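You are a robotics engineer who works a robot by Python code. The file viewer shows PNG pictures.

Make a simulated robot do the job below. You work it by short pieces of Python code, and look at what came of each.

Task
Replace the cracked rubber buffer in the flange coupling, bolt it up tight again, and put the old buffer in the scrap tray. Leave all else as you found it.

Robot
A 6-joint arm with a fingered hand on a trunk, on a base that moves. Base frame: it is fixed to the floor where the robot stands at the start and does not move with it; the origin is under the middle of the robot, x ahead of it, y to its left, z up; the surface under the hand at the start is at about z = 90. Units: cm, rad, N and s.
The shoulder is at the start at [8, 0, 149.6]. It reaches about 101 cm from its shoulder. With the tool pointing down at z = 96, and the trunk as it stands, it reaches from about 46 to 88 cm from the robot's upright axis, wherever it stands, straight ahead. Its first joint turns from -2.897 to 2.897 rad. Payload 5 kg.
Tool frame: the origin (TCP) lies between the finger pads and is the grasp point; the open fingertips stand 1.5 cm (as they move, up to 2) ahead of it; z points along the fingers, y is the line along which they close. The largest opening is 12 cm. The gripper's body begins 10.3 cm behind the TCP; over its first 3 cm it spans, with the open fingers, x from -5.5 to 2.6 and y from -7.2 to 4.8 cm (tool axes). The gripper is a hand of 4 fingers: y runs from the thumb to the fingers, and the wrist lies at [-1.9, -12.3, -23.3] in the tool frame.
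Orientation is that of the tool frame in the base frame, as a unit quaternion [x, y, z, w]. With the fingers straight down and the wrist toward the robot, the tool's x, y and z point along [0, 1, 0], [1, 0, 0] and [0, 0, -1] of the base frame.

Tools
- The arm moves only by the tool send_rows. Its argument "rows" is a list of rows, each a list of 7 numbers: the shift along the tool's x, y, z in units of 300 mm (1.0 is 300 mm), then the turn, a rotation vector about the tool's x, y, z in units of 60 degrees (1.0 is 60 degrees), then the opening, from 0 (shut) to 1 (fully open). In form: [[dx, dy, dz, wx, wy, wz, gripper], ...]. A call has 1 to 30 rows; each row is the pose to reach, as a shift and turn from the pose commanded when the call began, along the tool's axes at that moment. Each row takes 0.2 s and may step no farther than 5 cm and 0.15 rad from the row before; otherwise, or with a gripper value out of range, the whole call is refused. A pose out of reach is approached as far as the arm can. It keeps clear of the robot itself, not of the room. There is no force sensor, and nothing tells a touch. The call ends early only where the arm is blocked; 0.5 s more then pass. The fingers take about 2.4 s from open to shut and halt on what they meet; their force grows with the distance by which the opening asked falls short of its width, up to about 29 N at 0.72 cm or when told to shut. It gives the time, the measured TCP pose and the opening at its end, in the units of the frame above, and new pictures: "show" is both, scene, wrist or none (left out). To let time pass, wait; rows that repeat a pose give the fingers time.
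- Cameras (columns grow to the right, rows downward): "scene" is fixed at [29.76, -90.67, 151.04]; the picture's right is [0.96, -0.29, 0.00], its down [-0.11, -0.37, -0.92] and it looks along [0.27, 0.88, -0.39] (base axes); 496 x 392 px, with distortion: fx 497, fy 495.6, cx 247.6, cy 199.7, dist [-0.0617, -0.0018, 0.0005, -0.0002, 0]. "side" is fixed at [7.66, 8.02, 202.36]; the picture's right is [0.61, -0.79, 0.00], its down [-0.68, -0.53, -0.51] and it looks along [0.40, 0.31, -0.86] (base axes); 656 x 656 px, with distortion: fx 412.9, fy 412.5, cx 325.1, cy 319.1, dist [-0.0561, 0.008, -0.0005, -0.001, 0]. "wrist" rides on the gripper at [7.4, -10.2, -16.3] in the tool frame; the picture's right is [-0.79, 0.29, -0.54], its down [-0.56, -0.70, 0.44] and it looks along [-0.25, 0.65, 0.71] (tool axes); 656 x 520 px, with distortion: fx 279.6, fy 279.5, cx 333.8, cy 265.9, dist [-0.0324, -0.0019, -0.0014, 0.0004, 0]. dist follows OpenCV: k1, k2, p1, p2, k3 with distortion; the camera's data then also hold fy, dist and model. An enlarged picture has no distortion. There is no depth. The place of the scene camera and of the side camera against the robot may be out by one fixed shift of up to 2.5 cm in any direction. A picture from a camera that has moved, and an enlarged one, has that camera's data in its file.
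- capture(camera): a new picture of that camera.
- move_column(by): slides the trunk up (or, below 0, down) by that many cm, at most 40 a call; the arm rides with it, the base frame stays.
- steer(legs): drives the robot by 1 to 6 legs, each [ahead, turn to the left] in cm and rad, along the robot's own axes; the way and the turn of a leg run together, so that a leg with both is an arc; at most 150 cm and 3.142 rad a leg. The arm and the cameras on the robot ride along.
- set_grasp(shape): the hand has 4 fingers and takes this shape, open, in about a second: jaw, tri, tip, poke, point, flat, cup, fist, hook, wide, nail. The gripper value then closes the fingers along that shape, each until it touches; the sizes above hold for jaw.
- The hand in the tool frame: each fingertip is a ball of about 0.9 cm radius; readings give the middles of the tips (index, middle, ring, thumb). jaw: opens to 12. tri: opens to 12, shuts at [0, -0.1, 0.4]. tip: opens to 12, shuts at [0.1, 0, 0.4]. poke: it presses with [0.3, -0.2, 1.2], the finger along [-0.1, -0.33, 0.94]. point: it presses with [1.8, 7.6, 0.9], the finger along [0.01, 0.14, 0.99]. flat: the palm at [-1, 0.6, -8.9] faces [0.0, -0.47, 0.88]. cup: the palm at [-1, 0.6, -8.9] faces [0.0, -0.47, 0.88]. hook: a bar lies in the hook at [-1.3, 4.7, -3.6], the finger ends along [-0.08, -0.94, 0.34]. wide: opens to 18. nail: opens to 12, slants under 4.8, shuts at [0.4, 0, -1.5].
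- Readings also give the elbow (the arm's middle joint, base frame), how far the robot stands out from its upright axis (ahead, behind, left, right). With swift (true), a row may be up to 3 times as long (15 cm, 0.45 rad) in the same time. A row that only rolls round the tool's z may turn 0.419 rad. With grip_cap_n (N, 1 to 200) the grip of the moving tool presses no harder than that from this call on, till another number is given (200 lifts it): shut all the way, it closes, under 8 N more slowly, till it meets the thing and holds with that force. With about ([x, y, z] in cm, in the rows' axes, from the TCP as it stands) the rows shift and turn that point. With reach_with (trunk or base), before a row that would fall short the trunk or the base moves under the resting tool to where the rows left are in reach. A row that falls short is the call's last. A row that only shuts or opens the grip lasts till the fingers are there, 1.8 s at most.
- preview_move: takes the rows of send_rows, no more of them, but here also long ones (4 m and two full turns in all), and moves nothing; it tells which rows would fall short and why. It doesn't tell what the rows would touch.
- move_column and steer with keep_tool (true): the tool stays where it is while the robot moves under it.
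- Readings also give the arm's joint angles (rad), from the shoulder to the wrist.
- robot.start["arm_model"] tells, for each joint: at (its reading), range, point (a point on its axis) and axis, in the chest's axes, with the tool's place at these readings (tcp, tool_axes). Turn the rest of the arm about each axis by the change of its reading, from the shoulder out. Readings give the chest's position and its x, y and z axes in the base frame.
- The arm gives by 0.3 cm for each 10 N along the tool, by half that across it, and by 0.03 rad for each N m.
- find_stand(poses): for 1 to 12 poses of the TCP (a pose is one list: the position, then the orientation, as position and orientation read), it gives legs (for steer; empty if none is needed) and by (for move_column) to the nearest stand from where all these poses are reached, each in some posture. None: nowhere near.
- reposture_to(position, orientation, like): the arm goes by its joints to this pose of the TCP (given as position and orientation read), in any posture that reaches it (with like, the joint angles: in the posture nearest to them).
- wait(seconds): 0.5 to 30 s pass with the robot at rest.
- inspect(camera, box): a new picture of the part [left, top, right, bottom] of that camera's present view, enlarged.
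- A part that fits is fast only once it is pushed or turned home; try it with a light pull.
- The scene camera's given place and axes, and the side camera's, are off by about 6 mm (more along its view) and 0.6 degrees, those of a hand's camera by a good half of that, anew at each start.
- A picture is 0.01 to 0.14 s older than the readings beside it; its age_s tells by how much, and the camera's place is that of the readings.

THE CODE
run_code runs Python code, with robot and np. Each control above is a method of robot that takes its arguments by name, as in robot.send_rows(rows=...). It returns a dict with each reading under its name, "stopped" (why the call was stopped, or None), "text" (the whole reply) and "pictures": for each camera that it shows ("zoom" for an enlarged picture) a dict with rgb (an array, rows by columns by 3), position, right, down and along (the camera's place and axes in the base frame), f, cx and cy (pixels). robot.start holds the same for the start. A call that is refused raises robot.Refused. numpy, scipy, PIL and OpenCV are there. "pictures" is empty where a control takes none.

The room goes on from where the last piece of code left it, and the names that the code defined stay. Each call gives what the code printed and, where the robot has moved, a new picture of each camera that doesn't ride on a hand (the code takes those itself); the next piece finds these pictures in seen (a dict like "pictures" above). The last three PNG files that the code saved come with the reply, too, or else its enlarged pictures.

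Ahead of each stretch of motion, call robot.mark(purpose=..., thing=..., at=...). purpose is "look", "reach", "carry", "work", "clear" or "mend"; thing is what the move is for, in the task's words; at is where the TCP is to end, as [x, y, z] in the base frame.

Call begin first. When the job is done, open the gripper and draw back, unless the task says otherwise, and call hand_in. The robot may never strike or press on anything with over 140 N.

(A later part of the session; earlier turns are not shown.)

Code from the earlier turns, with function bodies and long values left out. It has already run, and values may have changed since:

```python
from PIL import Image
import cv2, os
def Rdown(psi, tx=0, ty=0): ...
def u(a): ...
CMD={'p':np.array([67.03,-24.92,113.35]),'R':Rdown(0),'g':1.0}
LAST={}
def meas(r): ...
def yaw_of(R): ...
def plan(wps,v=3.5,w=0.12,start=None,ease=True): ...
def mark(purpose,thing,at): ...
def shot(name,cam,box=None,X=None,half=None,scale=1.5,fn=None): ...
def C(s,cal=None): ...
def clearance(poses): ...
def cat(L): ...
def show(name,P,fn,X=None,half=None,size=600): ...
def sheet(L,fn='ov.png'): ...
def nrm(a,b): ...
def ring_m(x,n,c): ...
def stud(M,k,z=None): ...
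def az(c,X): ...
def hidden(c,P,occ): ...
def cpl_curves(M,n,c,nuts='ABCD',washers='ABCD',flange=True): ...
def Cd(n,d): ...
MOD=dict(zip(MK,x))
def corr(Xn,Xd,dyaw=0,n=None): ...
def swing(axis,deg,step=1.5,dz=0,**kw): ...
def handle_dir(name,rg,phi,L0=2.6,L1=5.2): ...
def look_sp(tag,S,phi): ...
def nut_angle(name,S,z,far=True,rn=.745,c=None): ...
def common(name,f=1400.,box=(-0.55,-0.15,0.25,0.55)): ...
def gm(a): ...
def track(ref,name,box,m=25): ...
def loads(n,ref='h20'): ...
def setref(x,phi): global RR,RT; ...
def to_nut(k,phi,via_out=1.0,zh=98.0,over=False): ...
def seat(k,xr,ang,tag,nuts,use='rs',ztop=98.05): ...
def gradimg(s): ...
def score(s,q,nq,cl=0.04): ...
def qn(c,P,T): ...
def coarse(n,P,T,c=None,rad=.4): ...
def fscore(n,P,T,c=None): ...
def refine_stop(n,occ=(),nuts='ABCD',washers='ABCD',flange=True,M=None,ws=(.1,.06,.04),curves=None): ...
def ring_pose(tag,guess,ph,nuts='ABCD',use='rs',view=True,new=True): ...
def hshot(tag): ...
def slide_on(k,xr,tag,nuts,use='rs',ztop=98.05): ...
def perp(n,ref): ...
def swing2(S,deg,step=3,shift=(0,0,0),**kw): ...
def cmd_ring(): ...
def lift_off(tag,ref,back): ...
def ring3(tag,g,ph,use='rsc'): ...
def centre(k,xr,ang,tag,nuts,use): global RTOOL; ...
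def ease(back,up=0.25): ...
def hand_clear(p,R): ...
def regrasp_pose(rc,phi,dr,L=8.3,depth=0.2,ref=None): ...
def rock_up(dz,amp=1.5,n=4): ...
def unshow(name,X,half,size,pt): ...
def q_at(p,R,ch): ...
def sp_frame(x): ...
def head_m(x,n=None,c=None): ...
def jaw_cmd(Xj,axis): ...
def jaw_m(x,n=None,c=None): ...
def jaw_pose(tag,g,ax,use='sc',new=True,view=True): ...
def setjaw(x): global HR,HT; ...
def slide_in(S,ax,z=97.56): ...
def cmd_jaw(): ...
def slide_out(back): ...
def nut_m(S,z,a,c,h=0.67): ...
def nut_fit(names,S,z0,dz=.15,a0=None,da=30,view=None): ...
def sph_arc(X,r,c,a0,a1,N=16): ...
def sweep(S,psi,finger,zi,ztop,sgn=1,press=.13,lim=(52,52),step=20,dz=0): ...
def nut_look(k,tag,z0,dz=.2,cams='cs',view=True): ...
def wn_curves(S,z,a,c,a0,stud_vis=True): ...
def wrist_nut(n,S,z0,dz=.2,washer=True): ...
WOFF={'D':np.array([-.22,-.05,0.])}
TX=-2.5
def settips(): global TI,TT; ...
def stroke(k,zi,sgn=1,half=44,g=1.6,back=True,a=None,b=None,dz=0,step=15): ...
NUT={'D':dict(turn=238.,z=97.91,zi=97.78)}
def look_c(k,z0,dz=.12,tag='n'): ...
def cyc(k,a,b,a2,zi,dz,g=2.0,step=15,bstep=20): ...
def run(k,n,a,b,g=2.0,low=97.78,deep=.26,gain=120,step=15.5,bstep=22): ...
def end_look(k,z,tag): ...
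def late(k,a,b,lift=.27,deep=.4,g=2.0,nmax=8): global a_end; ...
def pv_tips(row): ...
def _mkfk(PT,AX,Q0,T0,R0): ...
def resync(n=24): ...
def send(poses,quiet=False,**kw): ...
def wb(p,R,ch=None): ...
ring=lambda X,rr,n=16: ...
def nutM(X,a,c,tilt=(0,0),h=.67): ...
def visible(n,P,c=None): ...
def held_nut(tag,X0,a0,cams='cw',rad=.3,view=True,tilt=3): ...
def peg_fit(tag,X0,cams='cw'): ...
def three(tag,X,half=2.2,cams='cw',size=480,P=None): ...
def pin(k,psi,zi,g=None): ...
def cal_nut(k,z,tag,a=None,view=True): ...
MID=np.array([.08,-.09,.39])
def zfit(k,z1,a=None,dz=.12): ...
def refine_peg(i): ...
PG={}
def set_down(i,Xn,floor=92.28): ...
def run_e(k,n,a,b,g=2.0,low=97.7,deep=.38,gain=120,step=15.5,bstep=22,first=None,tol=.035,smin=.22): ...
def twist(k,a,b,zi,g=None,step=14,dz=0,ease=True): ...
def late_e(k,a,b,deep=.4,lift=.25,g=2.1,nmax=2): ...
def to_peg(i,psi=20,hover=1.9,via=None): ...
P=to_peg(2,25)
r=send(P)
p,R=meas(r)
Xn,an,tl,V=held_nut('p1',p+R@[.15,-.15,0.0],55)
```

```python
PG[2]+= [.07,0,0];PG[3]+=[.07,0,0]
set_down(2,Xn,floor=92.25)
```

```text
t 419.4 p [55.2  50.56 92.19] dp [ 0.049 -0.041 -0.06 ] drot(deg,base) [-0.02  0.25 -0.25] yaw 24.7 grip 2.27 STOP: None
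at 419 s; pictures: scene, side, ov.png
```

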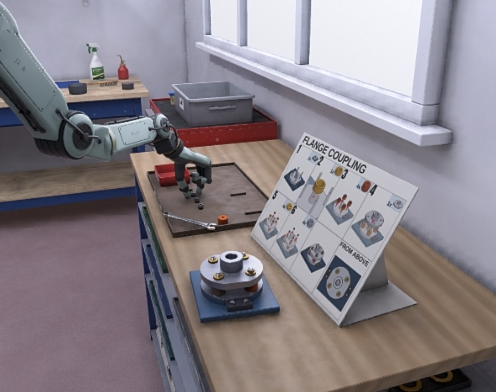

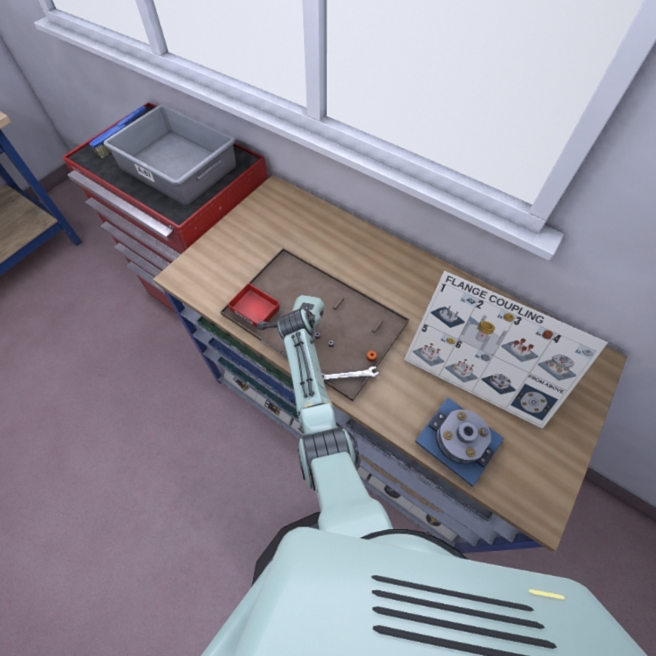

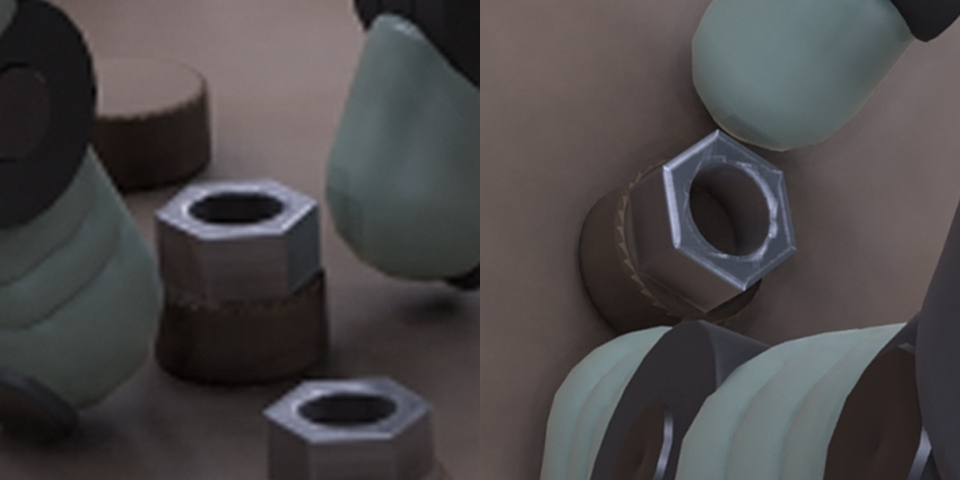

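```python
WOFF['B']=np.array([0.,-.03,0.])
ps=CMD['p'].copy()
pe,Re,_=pin('B',35,97.8)
P=plan([(ps+[0,0,1.5],None,2.3),((55.2,43,96.5),None,None),((56.2,1,101.4),Rdown(33,TX,-2),None),(pe+[0,.15,2.1],Re,None),(pe,Re,None)],v=[1.2,3.5,4.4,3,1],w=.14)
clearance(P+twist('B',35,-10,97.8)+twist('B',-10,97,98.2));print(len(P))
mark('reach','nut B of the flange coupling',pe)
r=send(P);print(r['fingertips'])
cal_nut('B',97.87,'b1');print(nut_fit(['cb1'],stud(MOD,'B'),97.86))
```

```text
clear wrist/hand/cam [19.908  3.761 25.951] ik err 0.0 q end [ 0.381  0.434  0.     1.272  0.666 -1.966 -1.904]
20
t 423.8 p [56.06 -7.26 98.35] dp [-0.055  0.147  0.154] drot(deg,base) [-0.04  0.23 -0.23] yaw 34.9 grip 2.07 STOP: None
[[0.04, 1.99, 0.55], [-1.13, -0.35, -5.64], [-3.22, -0.84, -6.53], [-0.04, -2.22, 0.44]]
B score 0.56 angle 0.0 real hand - commanded [0.047 0.163 0.   ]
(97.84, 0.0, 0.62)
at 424 s; pictures: scene, side, ov.png
```

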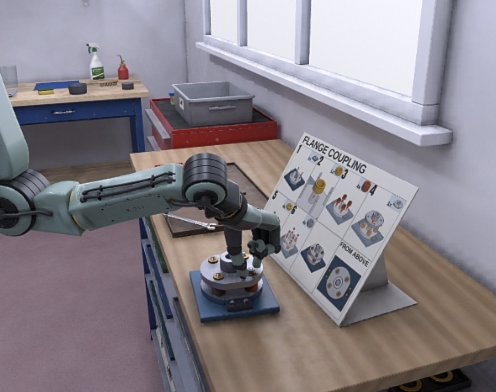

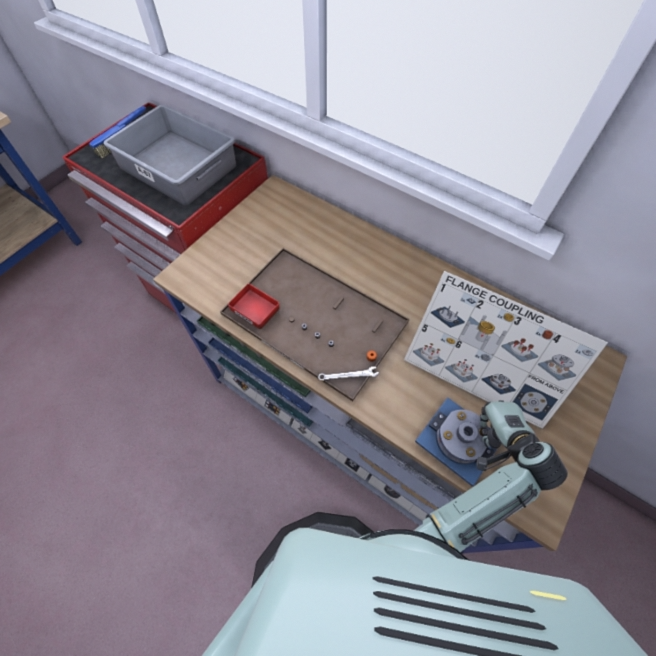

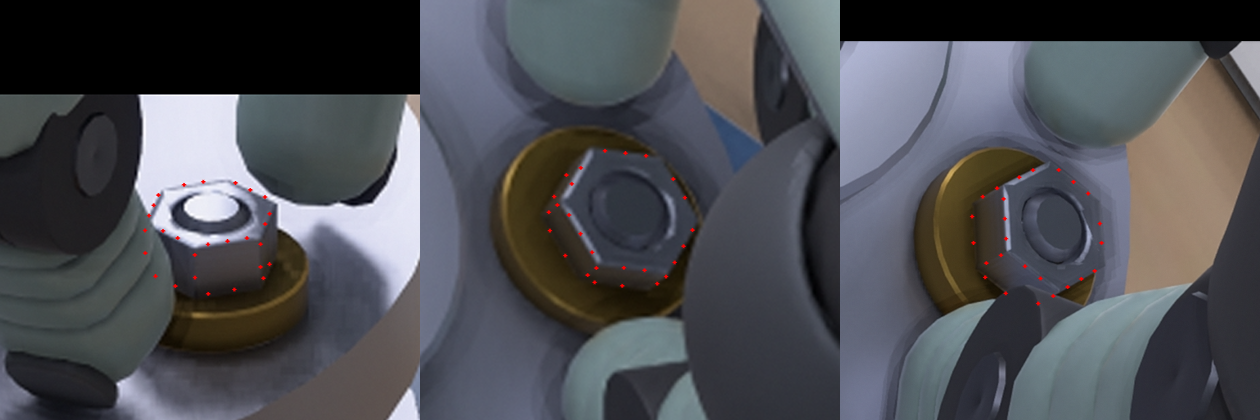

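```python
WOFF['B']=np.array([.04,.08,0.])
def run(k,n,a,b,g=2.1,low=97.68,deep=.35,gain=120,step=18.5,bstep=23,first=None,gain1=None):
    N=NUT[k];V=[];sg=np.sign(b-a)
    for j in range(n):
        a_=first if first is not None and j==0 else a;gn=gain1 if gain1 and j==0 else gain
        z1=N['z']+sg*gn/360*.125;zi1=max(low,z1-deep)
        P=[(CMD['p'],CMD['R'],0)]+cyc(k,a_,b,a,N['zi'],zi1-N['zi'],g,step,bstep)[1:];N['zi']=zi1
        mark('work','nut %s of the flange coupling'%k,P[-1][0])
        r=send(P,quiet=True);N['turn']+=sg*gn
        res,v=zfit(k,z1,b-30);V.append(v)
        print('t',r['time_s'],'pred z %.3f'%z1,'fit',res,'dp',(np.array(r['position'])-CMD['p']).round(2),r['fingertips'][0],r['fingertips'][3])
        if res[2]>.35:
            N['z']=(2*res[0]+z1)/3
            if abs(res[0]-z1)>.035: print('off prediction'); break
        else: N['z']=z1
    sheet(V[-3:])
NUT['B']=dict(z=97.85,turn=62.,zi=97.68)
mark('work','nut B of the flange coupling',pin('B',35,97.68)[0])
send([pin('B',35,97.68,1.7)],grip_cap_n=10)
run('B',4,-11,96,first=35,gain1=66)
```

```text
t 424.4 p [55.98 -7.38 98.16] dp [-0.095  0.137  0.084] drot(deg,base) [-0.04  0.23 -0.23] yaw 34.9 grip 1.65 STOP: None
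t 428.9 pred z 97.873 fit (97.85, 54.0, 0.52) dp [-0.06 -0.15  0.19] [0.06, 1.88, 0.39] [-0.02, -2.17, 0.46]
t 434.6 pred z 97.899 fit (97.876, 6.0, 0.79) dp [-0.01 -0.13  0.2 ] [0.06, 1.88, 0.39] [-0.07, -2.2, 0.38]
t 440.3 pred z 97.925 fit (97.897, 12.0, 0.8) dp [-0.02 -0.11  0.17] [0.18, 2.07, 0.52] [0.06, -2.0, 0.26]
t 446.2 pred z 97.948 fit (97.923, 16.5, 0.58) dp [-0.01 -0.09  0.14] [0.06, 2.08, 0.46] [0.13, -2.14, 0.25]
at 446 s; pictures: scene, side, ov.png
```

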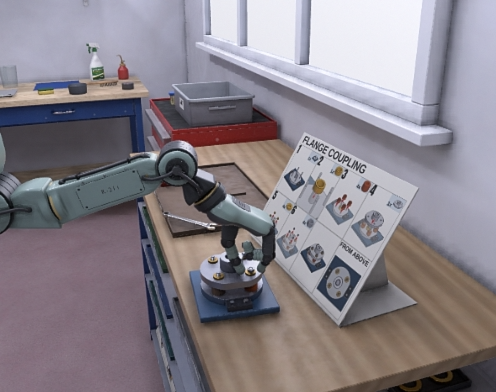

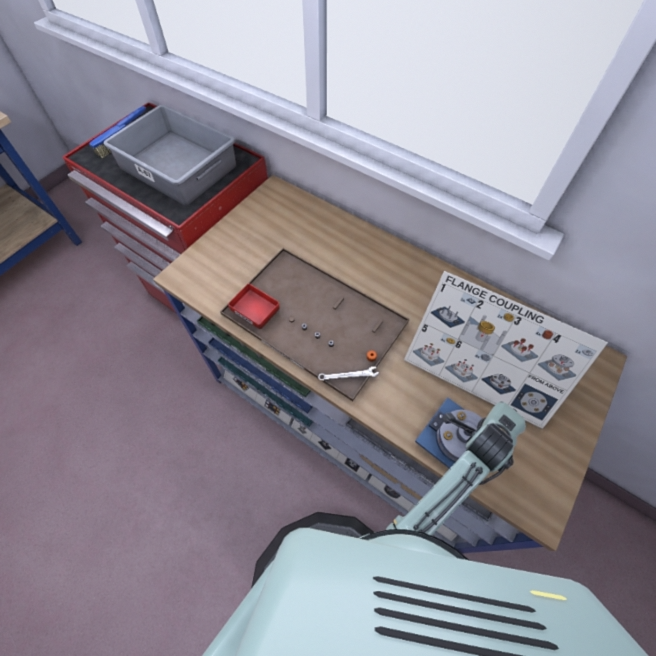

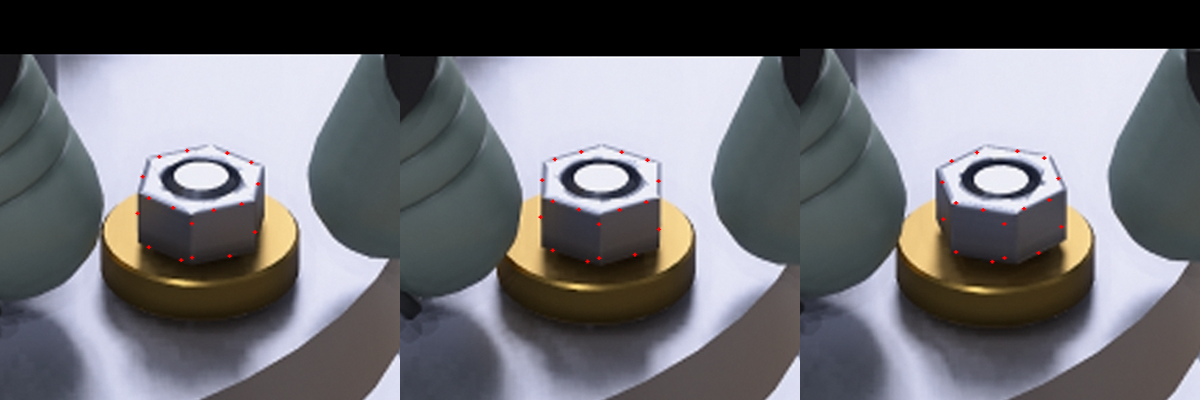

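```python
print(nut_fit(['cn'],stud(MOD,'B'),97.92))
cal_nut('B',97.923,'b2');print(LAST['r']['text'])
```

```text
(97.913, 27.0, 0.78)
B score 0.64 angle 28.0 real hand - commanded [ 0.013 -0.033  0.   ]
time_s: 446.2
position: [56.03, -7.67, 98.22]
orientation: [0.77, 0.637, -0.001, 0.029]
grip_width: 2.31
shape: tip
fingertips: [[0.06, 2.08, 0.46], [-1.12, -0.49, -5.51], [-3.3, -0.85, -6.59], [0.13, -2.14, 0.25]]
joint angles: [0.176, -0.054, 0.0, 1.911, -0.04, -1.169, 0.002]
elbow: [9.7, -0.31, 114.87]
joints allow a turn about the tool's z of: [1.745, -1.92]
trunk travel left (down, up): [-83.9, 0.1]
robot x, y, heading: [-0.51, 0.21, -0.007]
stands out: [61.3, 29.6, 33.8, 33.8]
chest position: [0.12, -0.07, 155.93]
chest axes: [[1.0, 0.0003, 0.0001], [-0.0003, 1.0, 0.0001], [-0.0001, -0.0001, 1.0]]
at 446 s; pictures: ov.png
```

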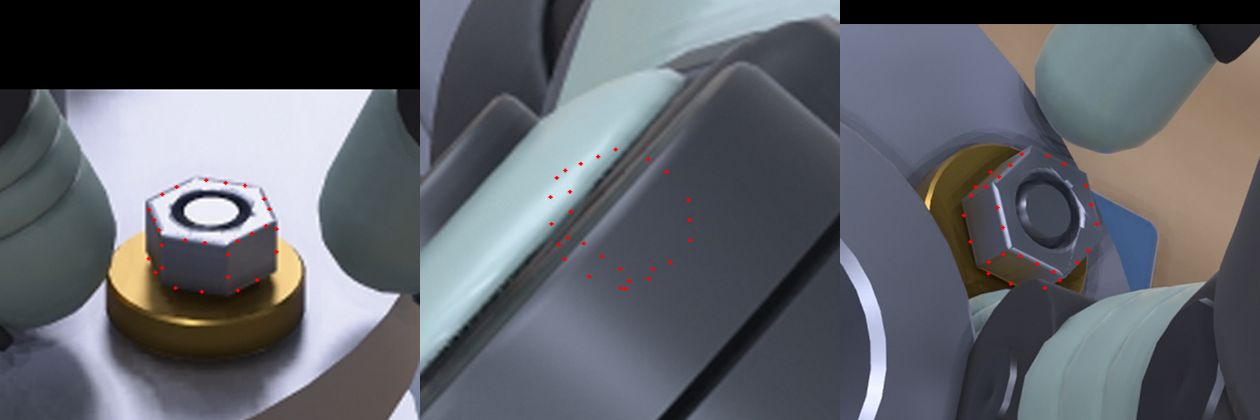

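```python
def zfit(k,z1,a=None,dz=.12,da=30):
    S=stud(MOD,k);shot('cn','scene',X=np.r_[S[:2],z1-.2],half=3,fn='t');os.remove('t.png')
    res=nut_fit(['cn'],S,z1,dz,a0=a,da=da)
    return res,show('cn',nut_m(S,res[0],res[1],C('cn'))[0][::3],None,X=np.r_[S[:2],z1-.3],half=2.2,size=400)
WOFF['B']=np.array([.02,.0,0.]);NUT['B'].update(z=97.913,zi=97.84,turn=269.)
send([pin('B',-11,97.84,1.75)])
run('B',2,-11,96,low=97.84,deep=.28,gain1=99)
```

```text
t 446.9 p [55.95 -7.61 98.18] dp [-0.106 -0.107 -0.056] drot(deg,base) [-0.2   0.05  0.15] yaw -10.8 grip 2.07 STOP: None
t 451.2 pred z 97.947 fit (97.95, 7.5, 0.73) dp [-0.08 -0.08 -0.04] [0.27, 1.53, 0.37] [-0.18, -1.53, 0.25]
t 455.9 pred z 97.991 fit (98.005, 0.0, 0.77) dp [ 0.   -0.2  -0.04] [0.1, 1.95, 0.49] [-0.16, -2.12, 0.28]
at 456 s; pictures: scene, side, ov.png
```

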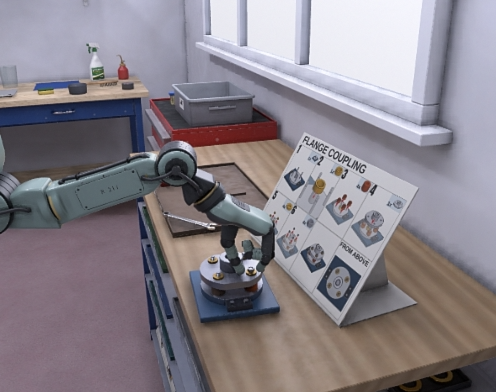

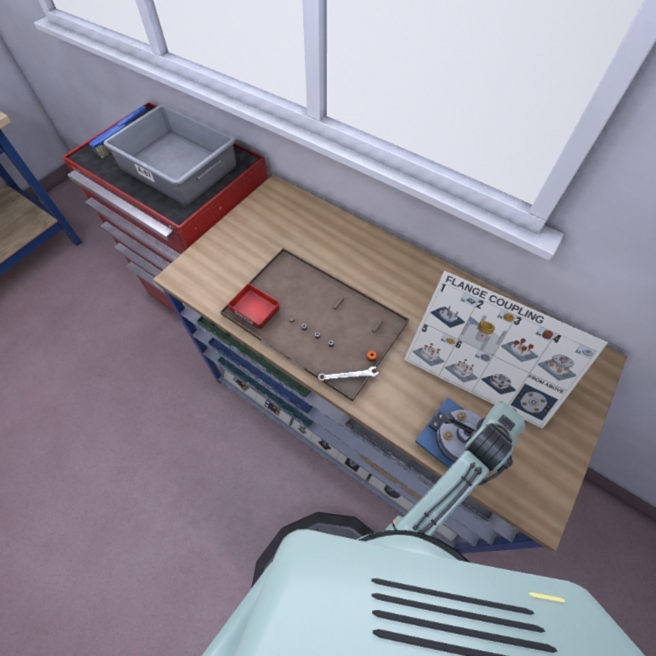

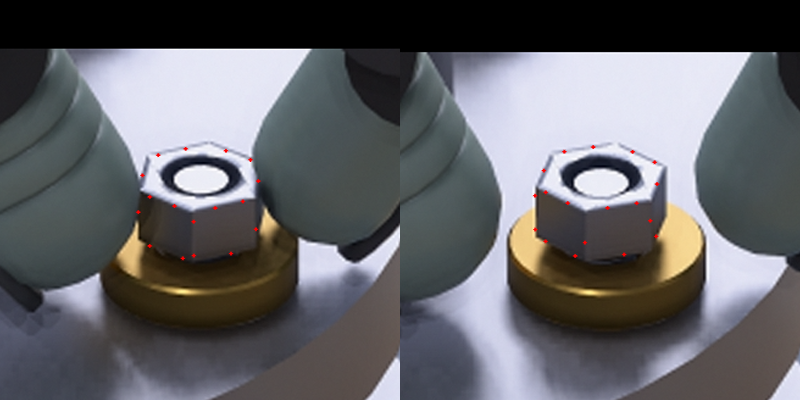

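```python
run('B',7,-12,96,low=97.84,deep=.28)
```

```text
t 461.1 pred z 98.042 fit (98.043, 1.5, 0.78) dp [ 0.01 -0.24 -0.09] [0.05, 1.82, 0.56] [-0.09, -1.98, 0.34]
t 466.8 pred z 98.084 fit (98.062, 34.5, 0.52) dp [-0.04 -0.15 -0.08] [0.2, 1.61, 0.26] [-0.07, -1.41, 0.26]
t 471.2 pred z 98.111 fit (98.092, 55.5, 0.63) dp [ 0.02 -0.12 -0.1 ] [0.17, 1.52, 0.29] [-0.09, -1.53, 0.18]
t 476.1 pred z 98.140 fit (98.125, 4.5, 0.79) dp [-0.04 -0.12  0.07] [0.19, 1.93, 0.51] [-0.11, -1.92, 0.4]
t 481.6 pred z 98.172 fit (98.162, 51.0, 0.79) dp [-0.04 -0.13 -0.01] [0.07, 1.97, 0.43] [-0.19, -2.03, 0.31]
t 486.8 pred z 98.207 fit (98.187, 9.0, 0.84) dp [-0.05 -0.12 -0.01] [0.14, 1.94, 0.51] [-0.19, -2.03, 0.31]
t 492.4 pred z 98.235 fit (98.228, 3.0, 0.8) dp [ 0.01 -0.08  0.01] [0.19, 1.98, 0.46] [-0.14, -2.15, 0.29]
at 492 s; pictures: scene, side, ov.png
```

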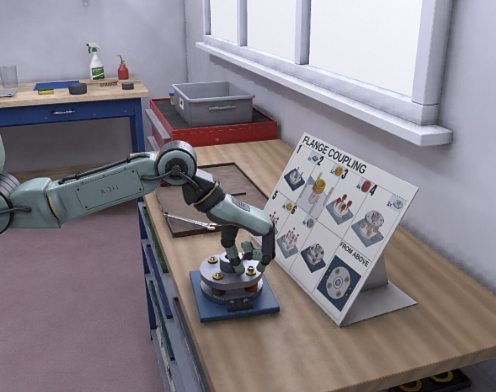

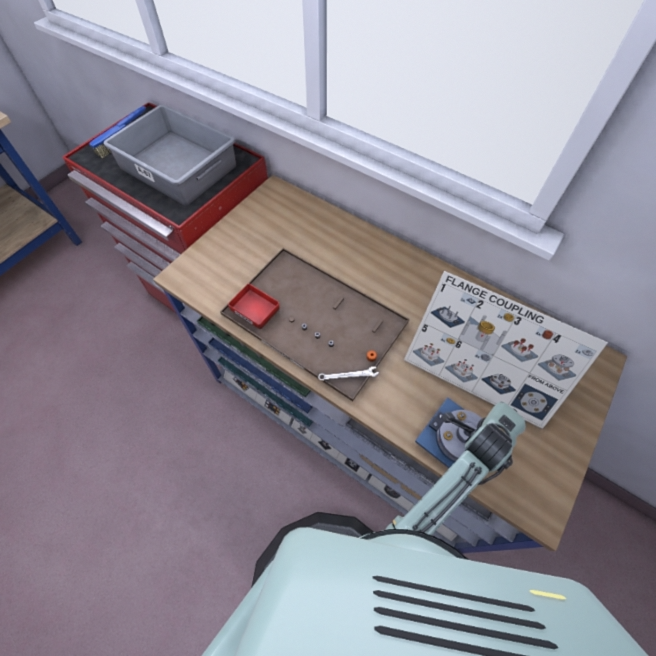

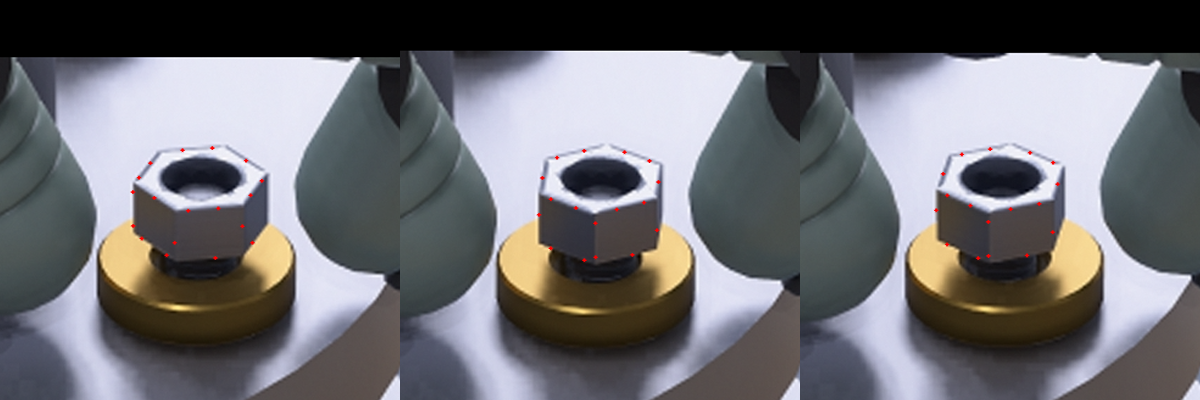

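```python
def back(k,b,a,zi,dz=0,g=2.1,gw=2.7,step=23):
    P=twist(k,b,a,zi,g,step=step,dz=dz);n=len(P)
    return [(p,R,(gw if i<n-3 else g)/12) for i,(p,R,_) in enumerate(P)]
def cyc(k,a,b,a2,zi,dz,g=2.1,step=18.5,bstep=23):
    return [pin(k,a,zi,0)]+twist(k,a,b,zi,0,step=step,dz=dz)+[pin(k,b,zi+dz,g)]+(back(k,b,a2,zi+dz,g=g,step=bstep) if a2 is not None else [])
try: run('B',2,-12,96,low=97.84,deep=.33)
except robot.Refused as e: print(e)
```

```text
t 497.7 pred z 98.272 fit (98.27, 3.0, 0.81) dp [-0.05 -0.07  0.07] [0.15, 1.94, 0.44] [-0.11, -1.99, 0.31]
t 503.5 pred z 98.312 fit (98.3, 16.5, 0.83) dp [-0.01 -0.09  0.08] [0.15, 1.94, 0.44] [-0.1, -2.12, 0.38]
at 504 s; pictures: scene, side, ov.png
```

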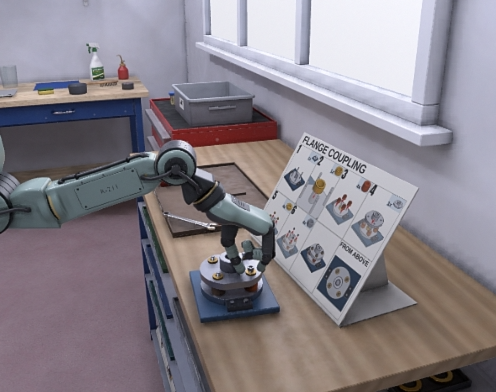

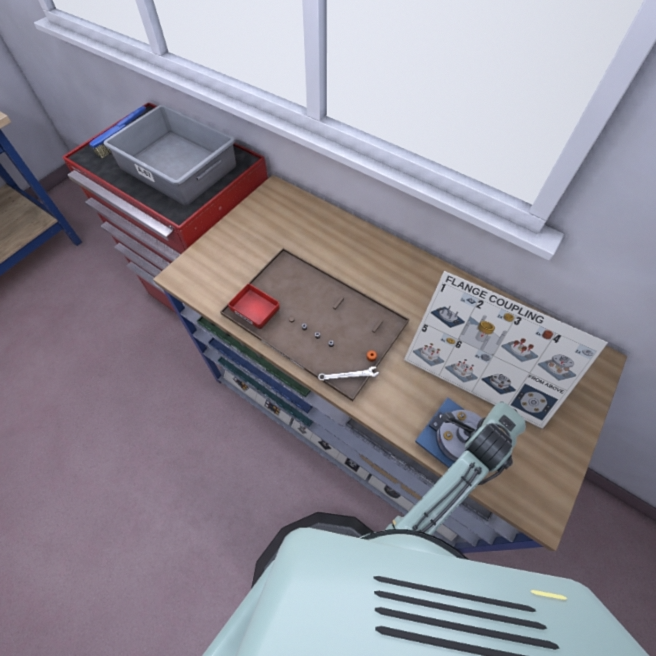

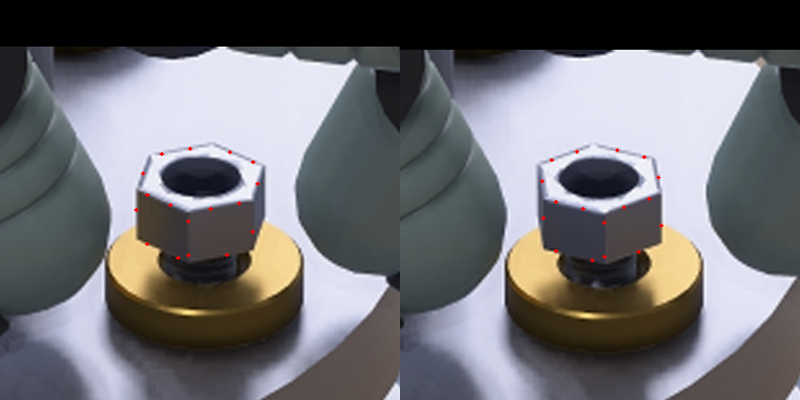

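```python
N=NUT['B'];zi=N['zi'];print(zi)
P=[(CMD['p'],CMD['R'],0)]+twist('B',-12,96,zi,0,step=18.5,dz=.27);N['zi']=zi+.27
mark('work','nut B of the flange coupling',P[-1][0])
r=send(P);print(r['fingertips']);a_end=66
sheet(end_look('B',98.338,'e1'));print(nut_fit(['se1'],stud(MOD,'B'),98.45,.3))
```

```text
97.9823663969754
t 506.7 p [56.14 -7.42 98.8 ] dp [ 0.085 -0.075  0.152] drot(deg,base) [0.26 0.16 0.04] yaw 96.1 grip 0.98 STOP: None
[[0.16, 1.34, 0.52], [-1.14, -0.29, -6.92], [-3.31, -0.6, -7.75], [-0.15, -1.38, 0.29]]
(98.269, 21.0, 0.29)
at 507 s; pictures: scene, side, ov.png
```

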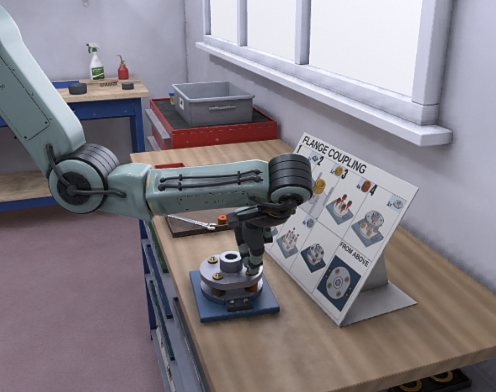

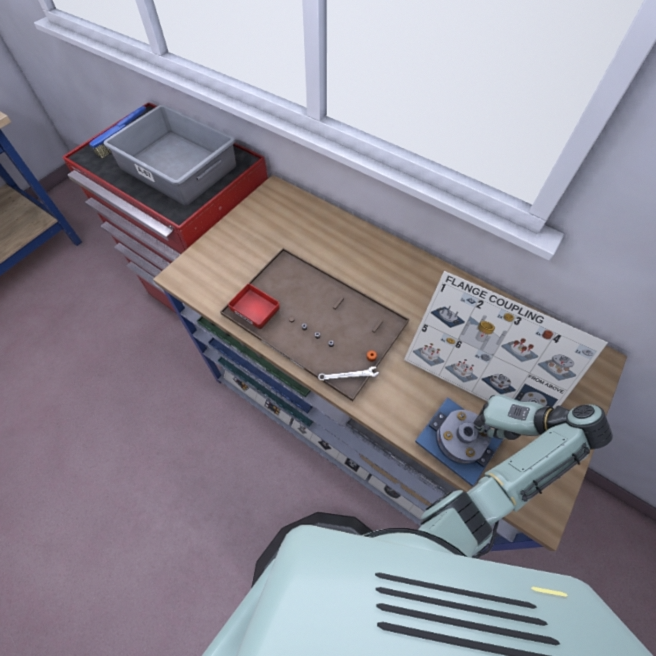

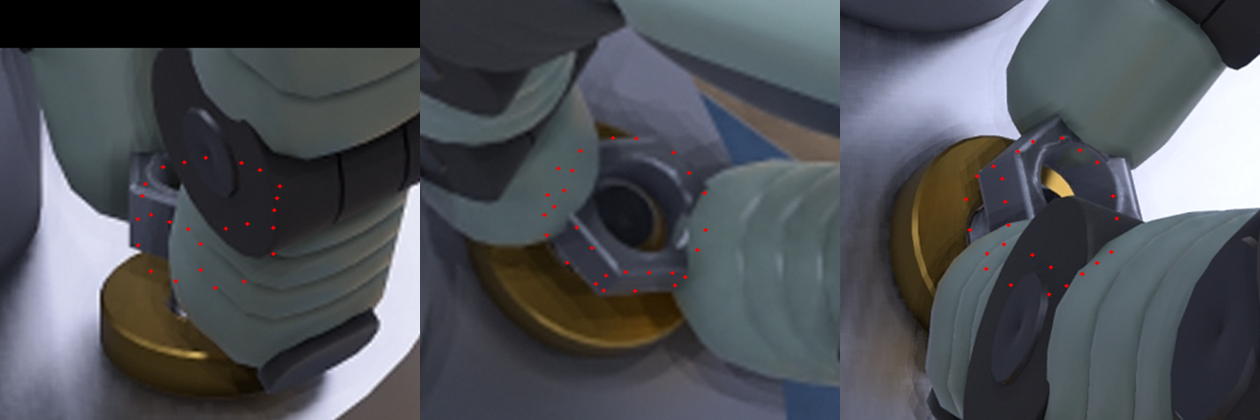

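```python
ps=CMD['p'].copy()
P=to_peg(3,33,via=[(ps+[0,0,1.3],Rdown(89,TX,-2),None),(ps+[.3,2.0,3.0],Rdown(79,TX,-1),None)]);print(len(P))
mark('carry','nut B of the flange coupling',P[-1][0])
r=send(P);print(r['fingertips'])
three('p1',PG[3]+[0,0,1],half=3);p,R=meas(r)
Xn,an,tl,V=held_nut('p1',p+R@[.05,-.1,0.05],63)
print('in tool',R.T@(Xn-p),'nut-peg',Xn-PG[3]);sheet(V)
```

```text
clear wrist/hand/cam [20.526  7.237 27.71 ] ik err 0.0 q end [-0.904  0.616  0.     0.805 -0.296 -0.78   0.47 ]
21
t 511.4 p [54.91 55.88 93.25] dp [-0.019  0.058 -0.054] drot(deg,base) [-0.04  0.2   0.13] yaw 33.1 grip 0.97 STOP: None
[[0.28, 0.72, 0.27], [-1.08, -0.28, -6.85], [-3.35, -0.46, -7.77], [0.0, -0.79, 0.13]]
nut top [54.621 55.904 93.239] ang 65.3 tilt [3.6 1.1] sd [0.01 0.01 0.01 0.85 0.99 0.94] [0.09, 0.08]
in tool [ 0.178 -0.229  0.002] nut-peg [-0.209  0.184  1.839]
at 512 s; pictures: scene, side, ov.png
```

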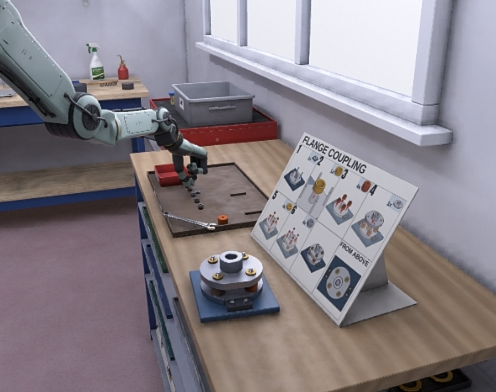

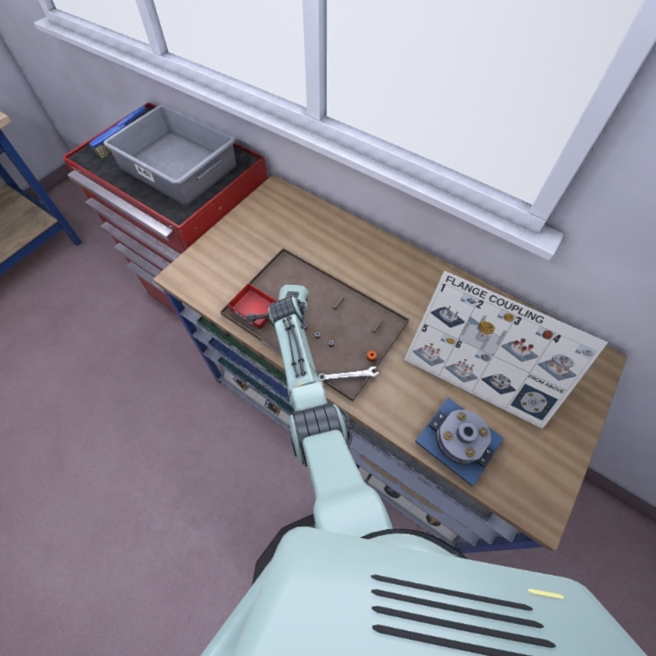

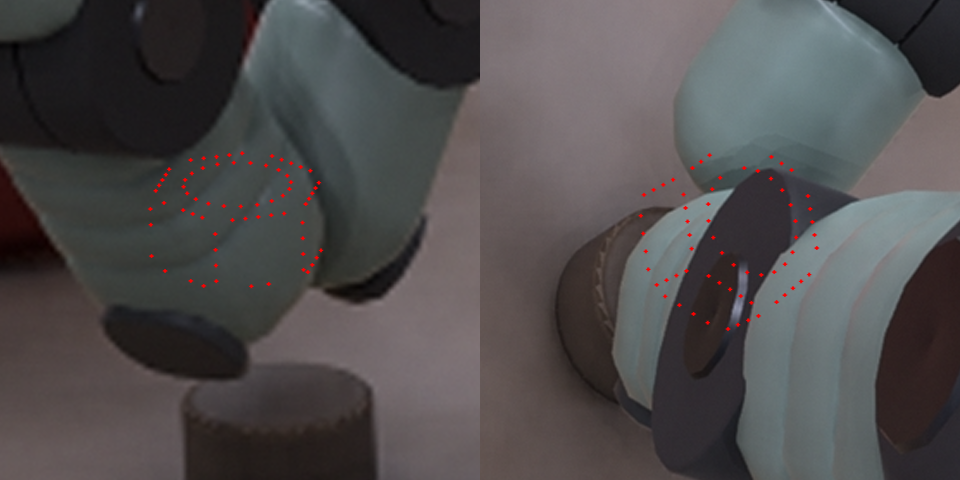

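```python
a=robot.inspect(camera='side',box=[400,370,530,500])['pictures']['zoom']['rgb']
b=robot.inspect(camera='scene',box=[170,230,310,340])['pictures']['zoom']['rgb']
c_=robot.inspect(camera='side',box=[200,230,460,490])['pictures']['zoom']['rgb']
Image.fromarray(a).resize((900,900),Image.LANCZOS).save('s1.png');Image.fromarray(b).resize((992,784),Image.LANCZOS).save('s2.png');Image.fromarray(c_).resize((1100,1100),Image.LANCZOS).save('s3.png')
```

```text
at 512 s; pictures: s1.png, s2.png, s3.png
```

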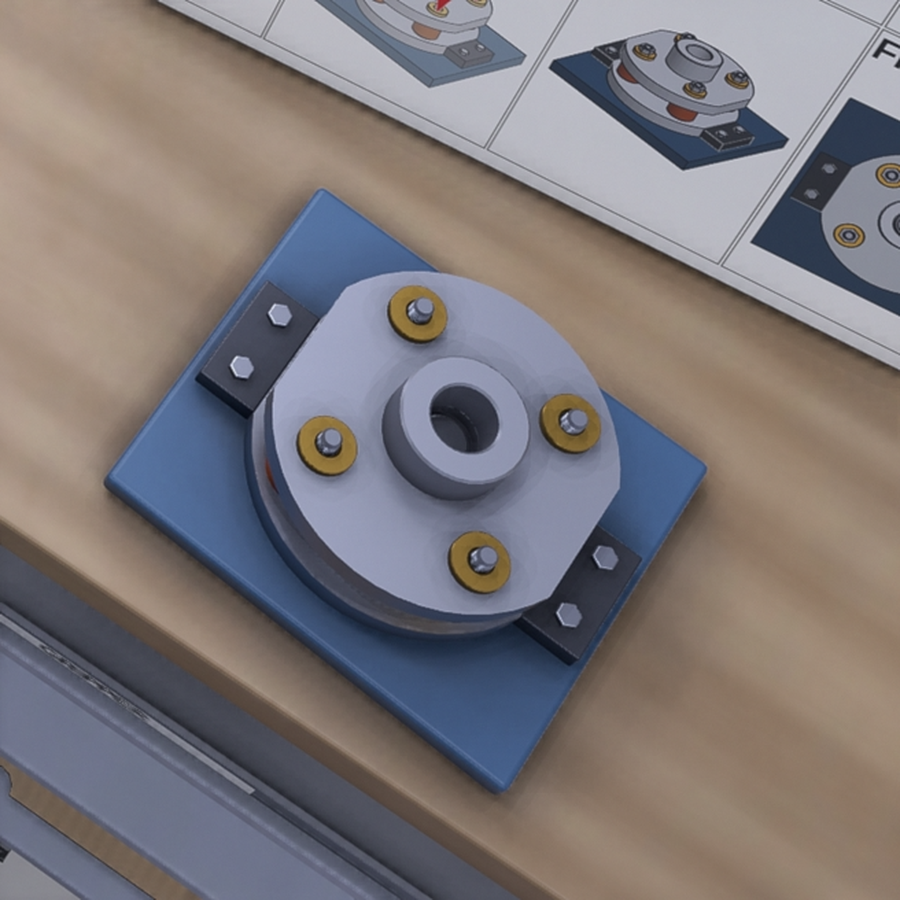

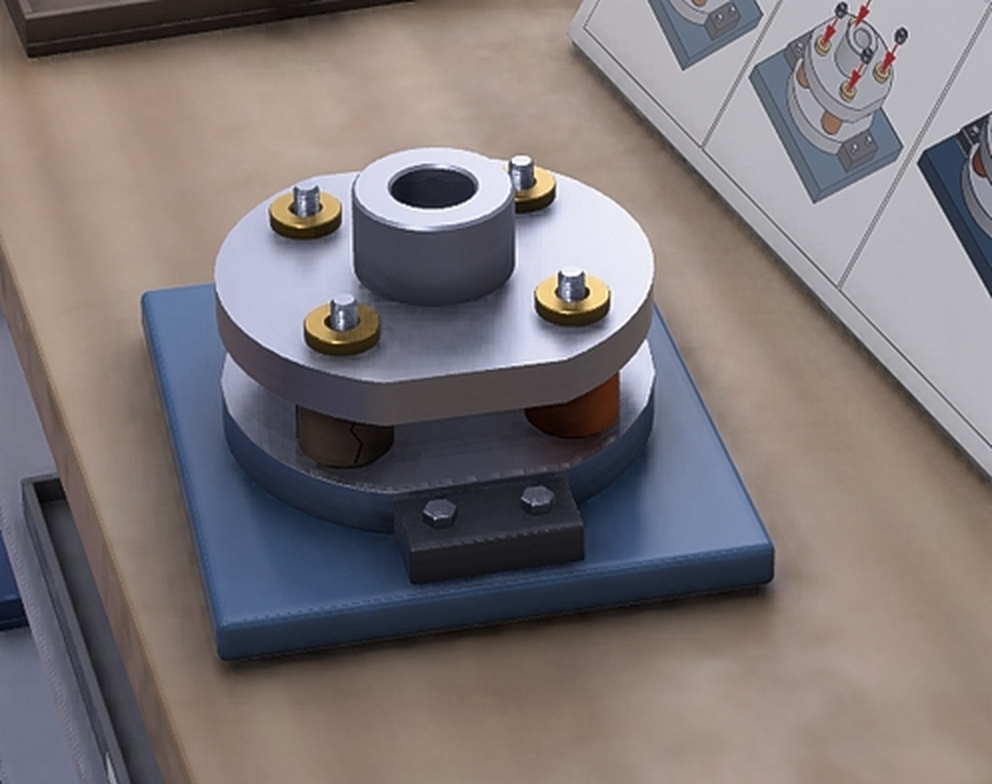

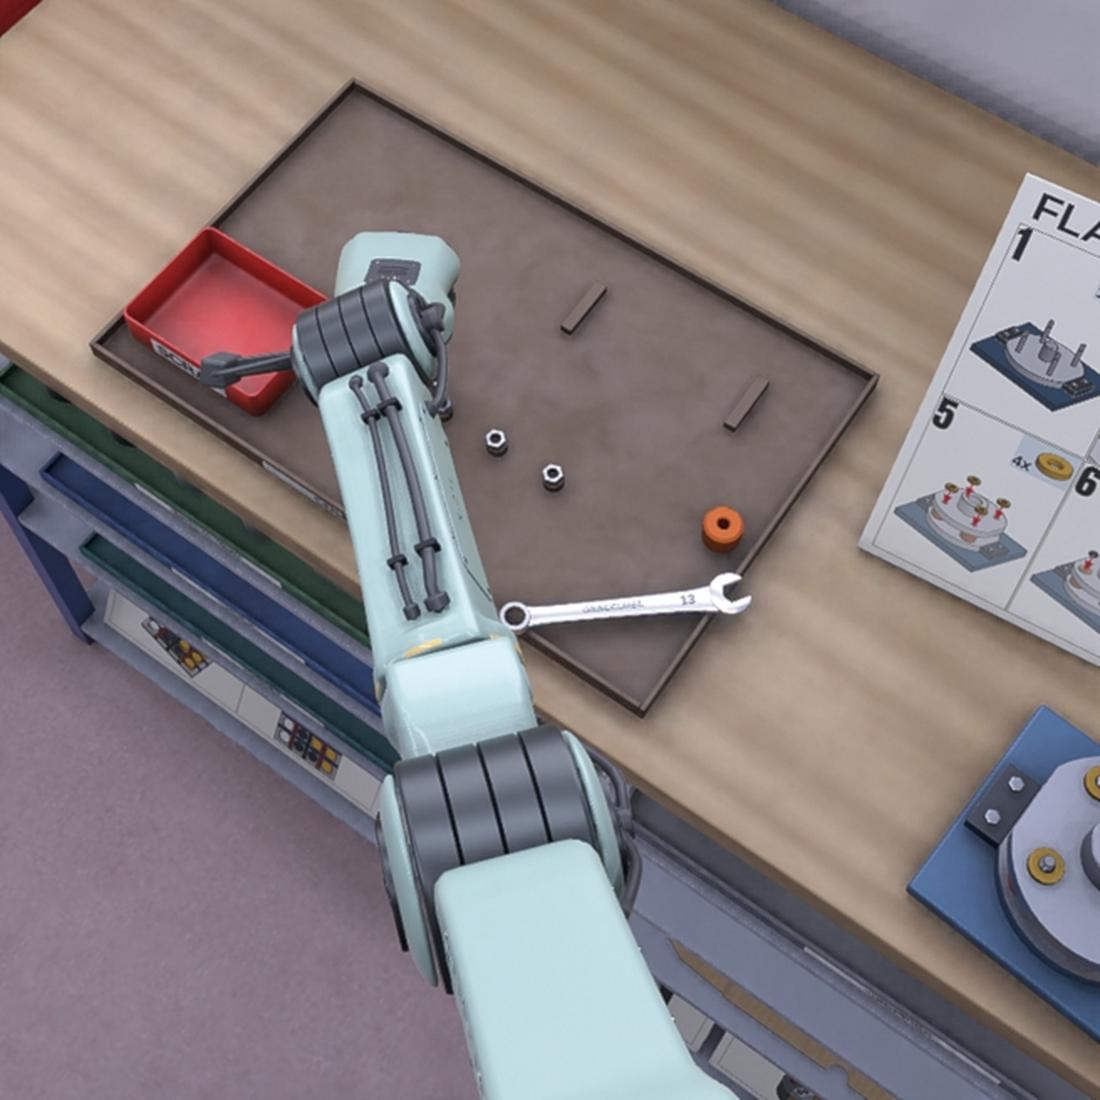

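```python
out=[]
for cam in('scene','side'):
    a=np.mean([robot.capture(camera=cam)['pictures'][cam]['rgb'].astype(float) for _ in range(3)],0);b=robot.start['pictures'][cam]['rgb'].astype(float)
    b=b*np.median(a.reshape(-1,3),0)/np.median(b.reshape(-1,3),0)
    d=np.abs(cv2.GaussianBlur(a-b,(0,0),.8)).max(-1);d=np.clip(d*6,0,255).astype(np.uint8)
    Image.fromarray(d).resize((d.shape[1]*2,d.shape[0]*2)).save('d_%s.png'%cam)
w=robot.capture(camera='wrist')['pictures']['wrist']['rgb'];Image.fromarray(w).resize((1312,1040),Image.LANCZOS).save('w.png')
```

```text
at 512 s; pictures: d_scene.png, d_side.png, w.png
```

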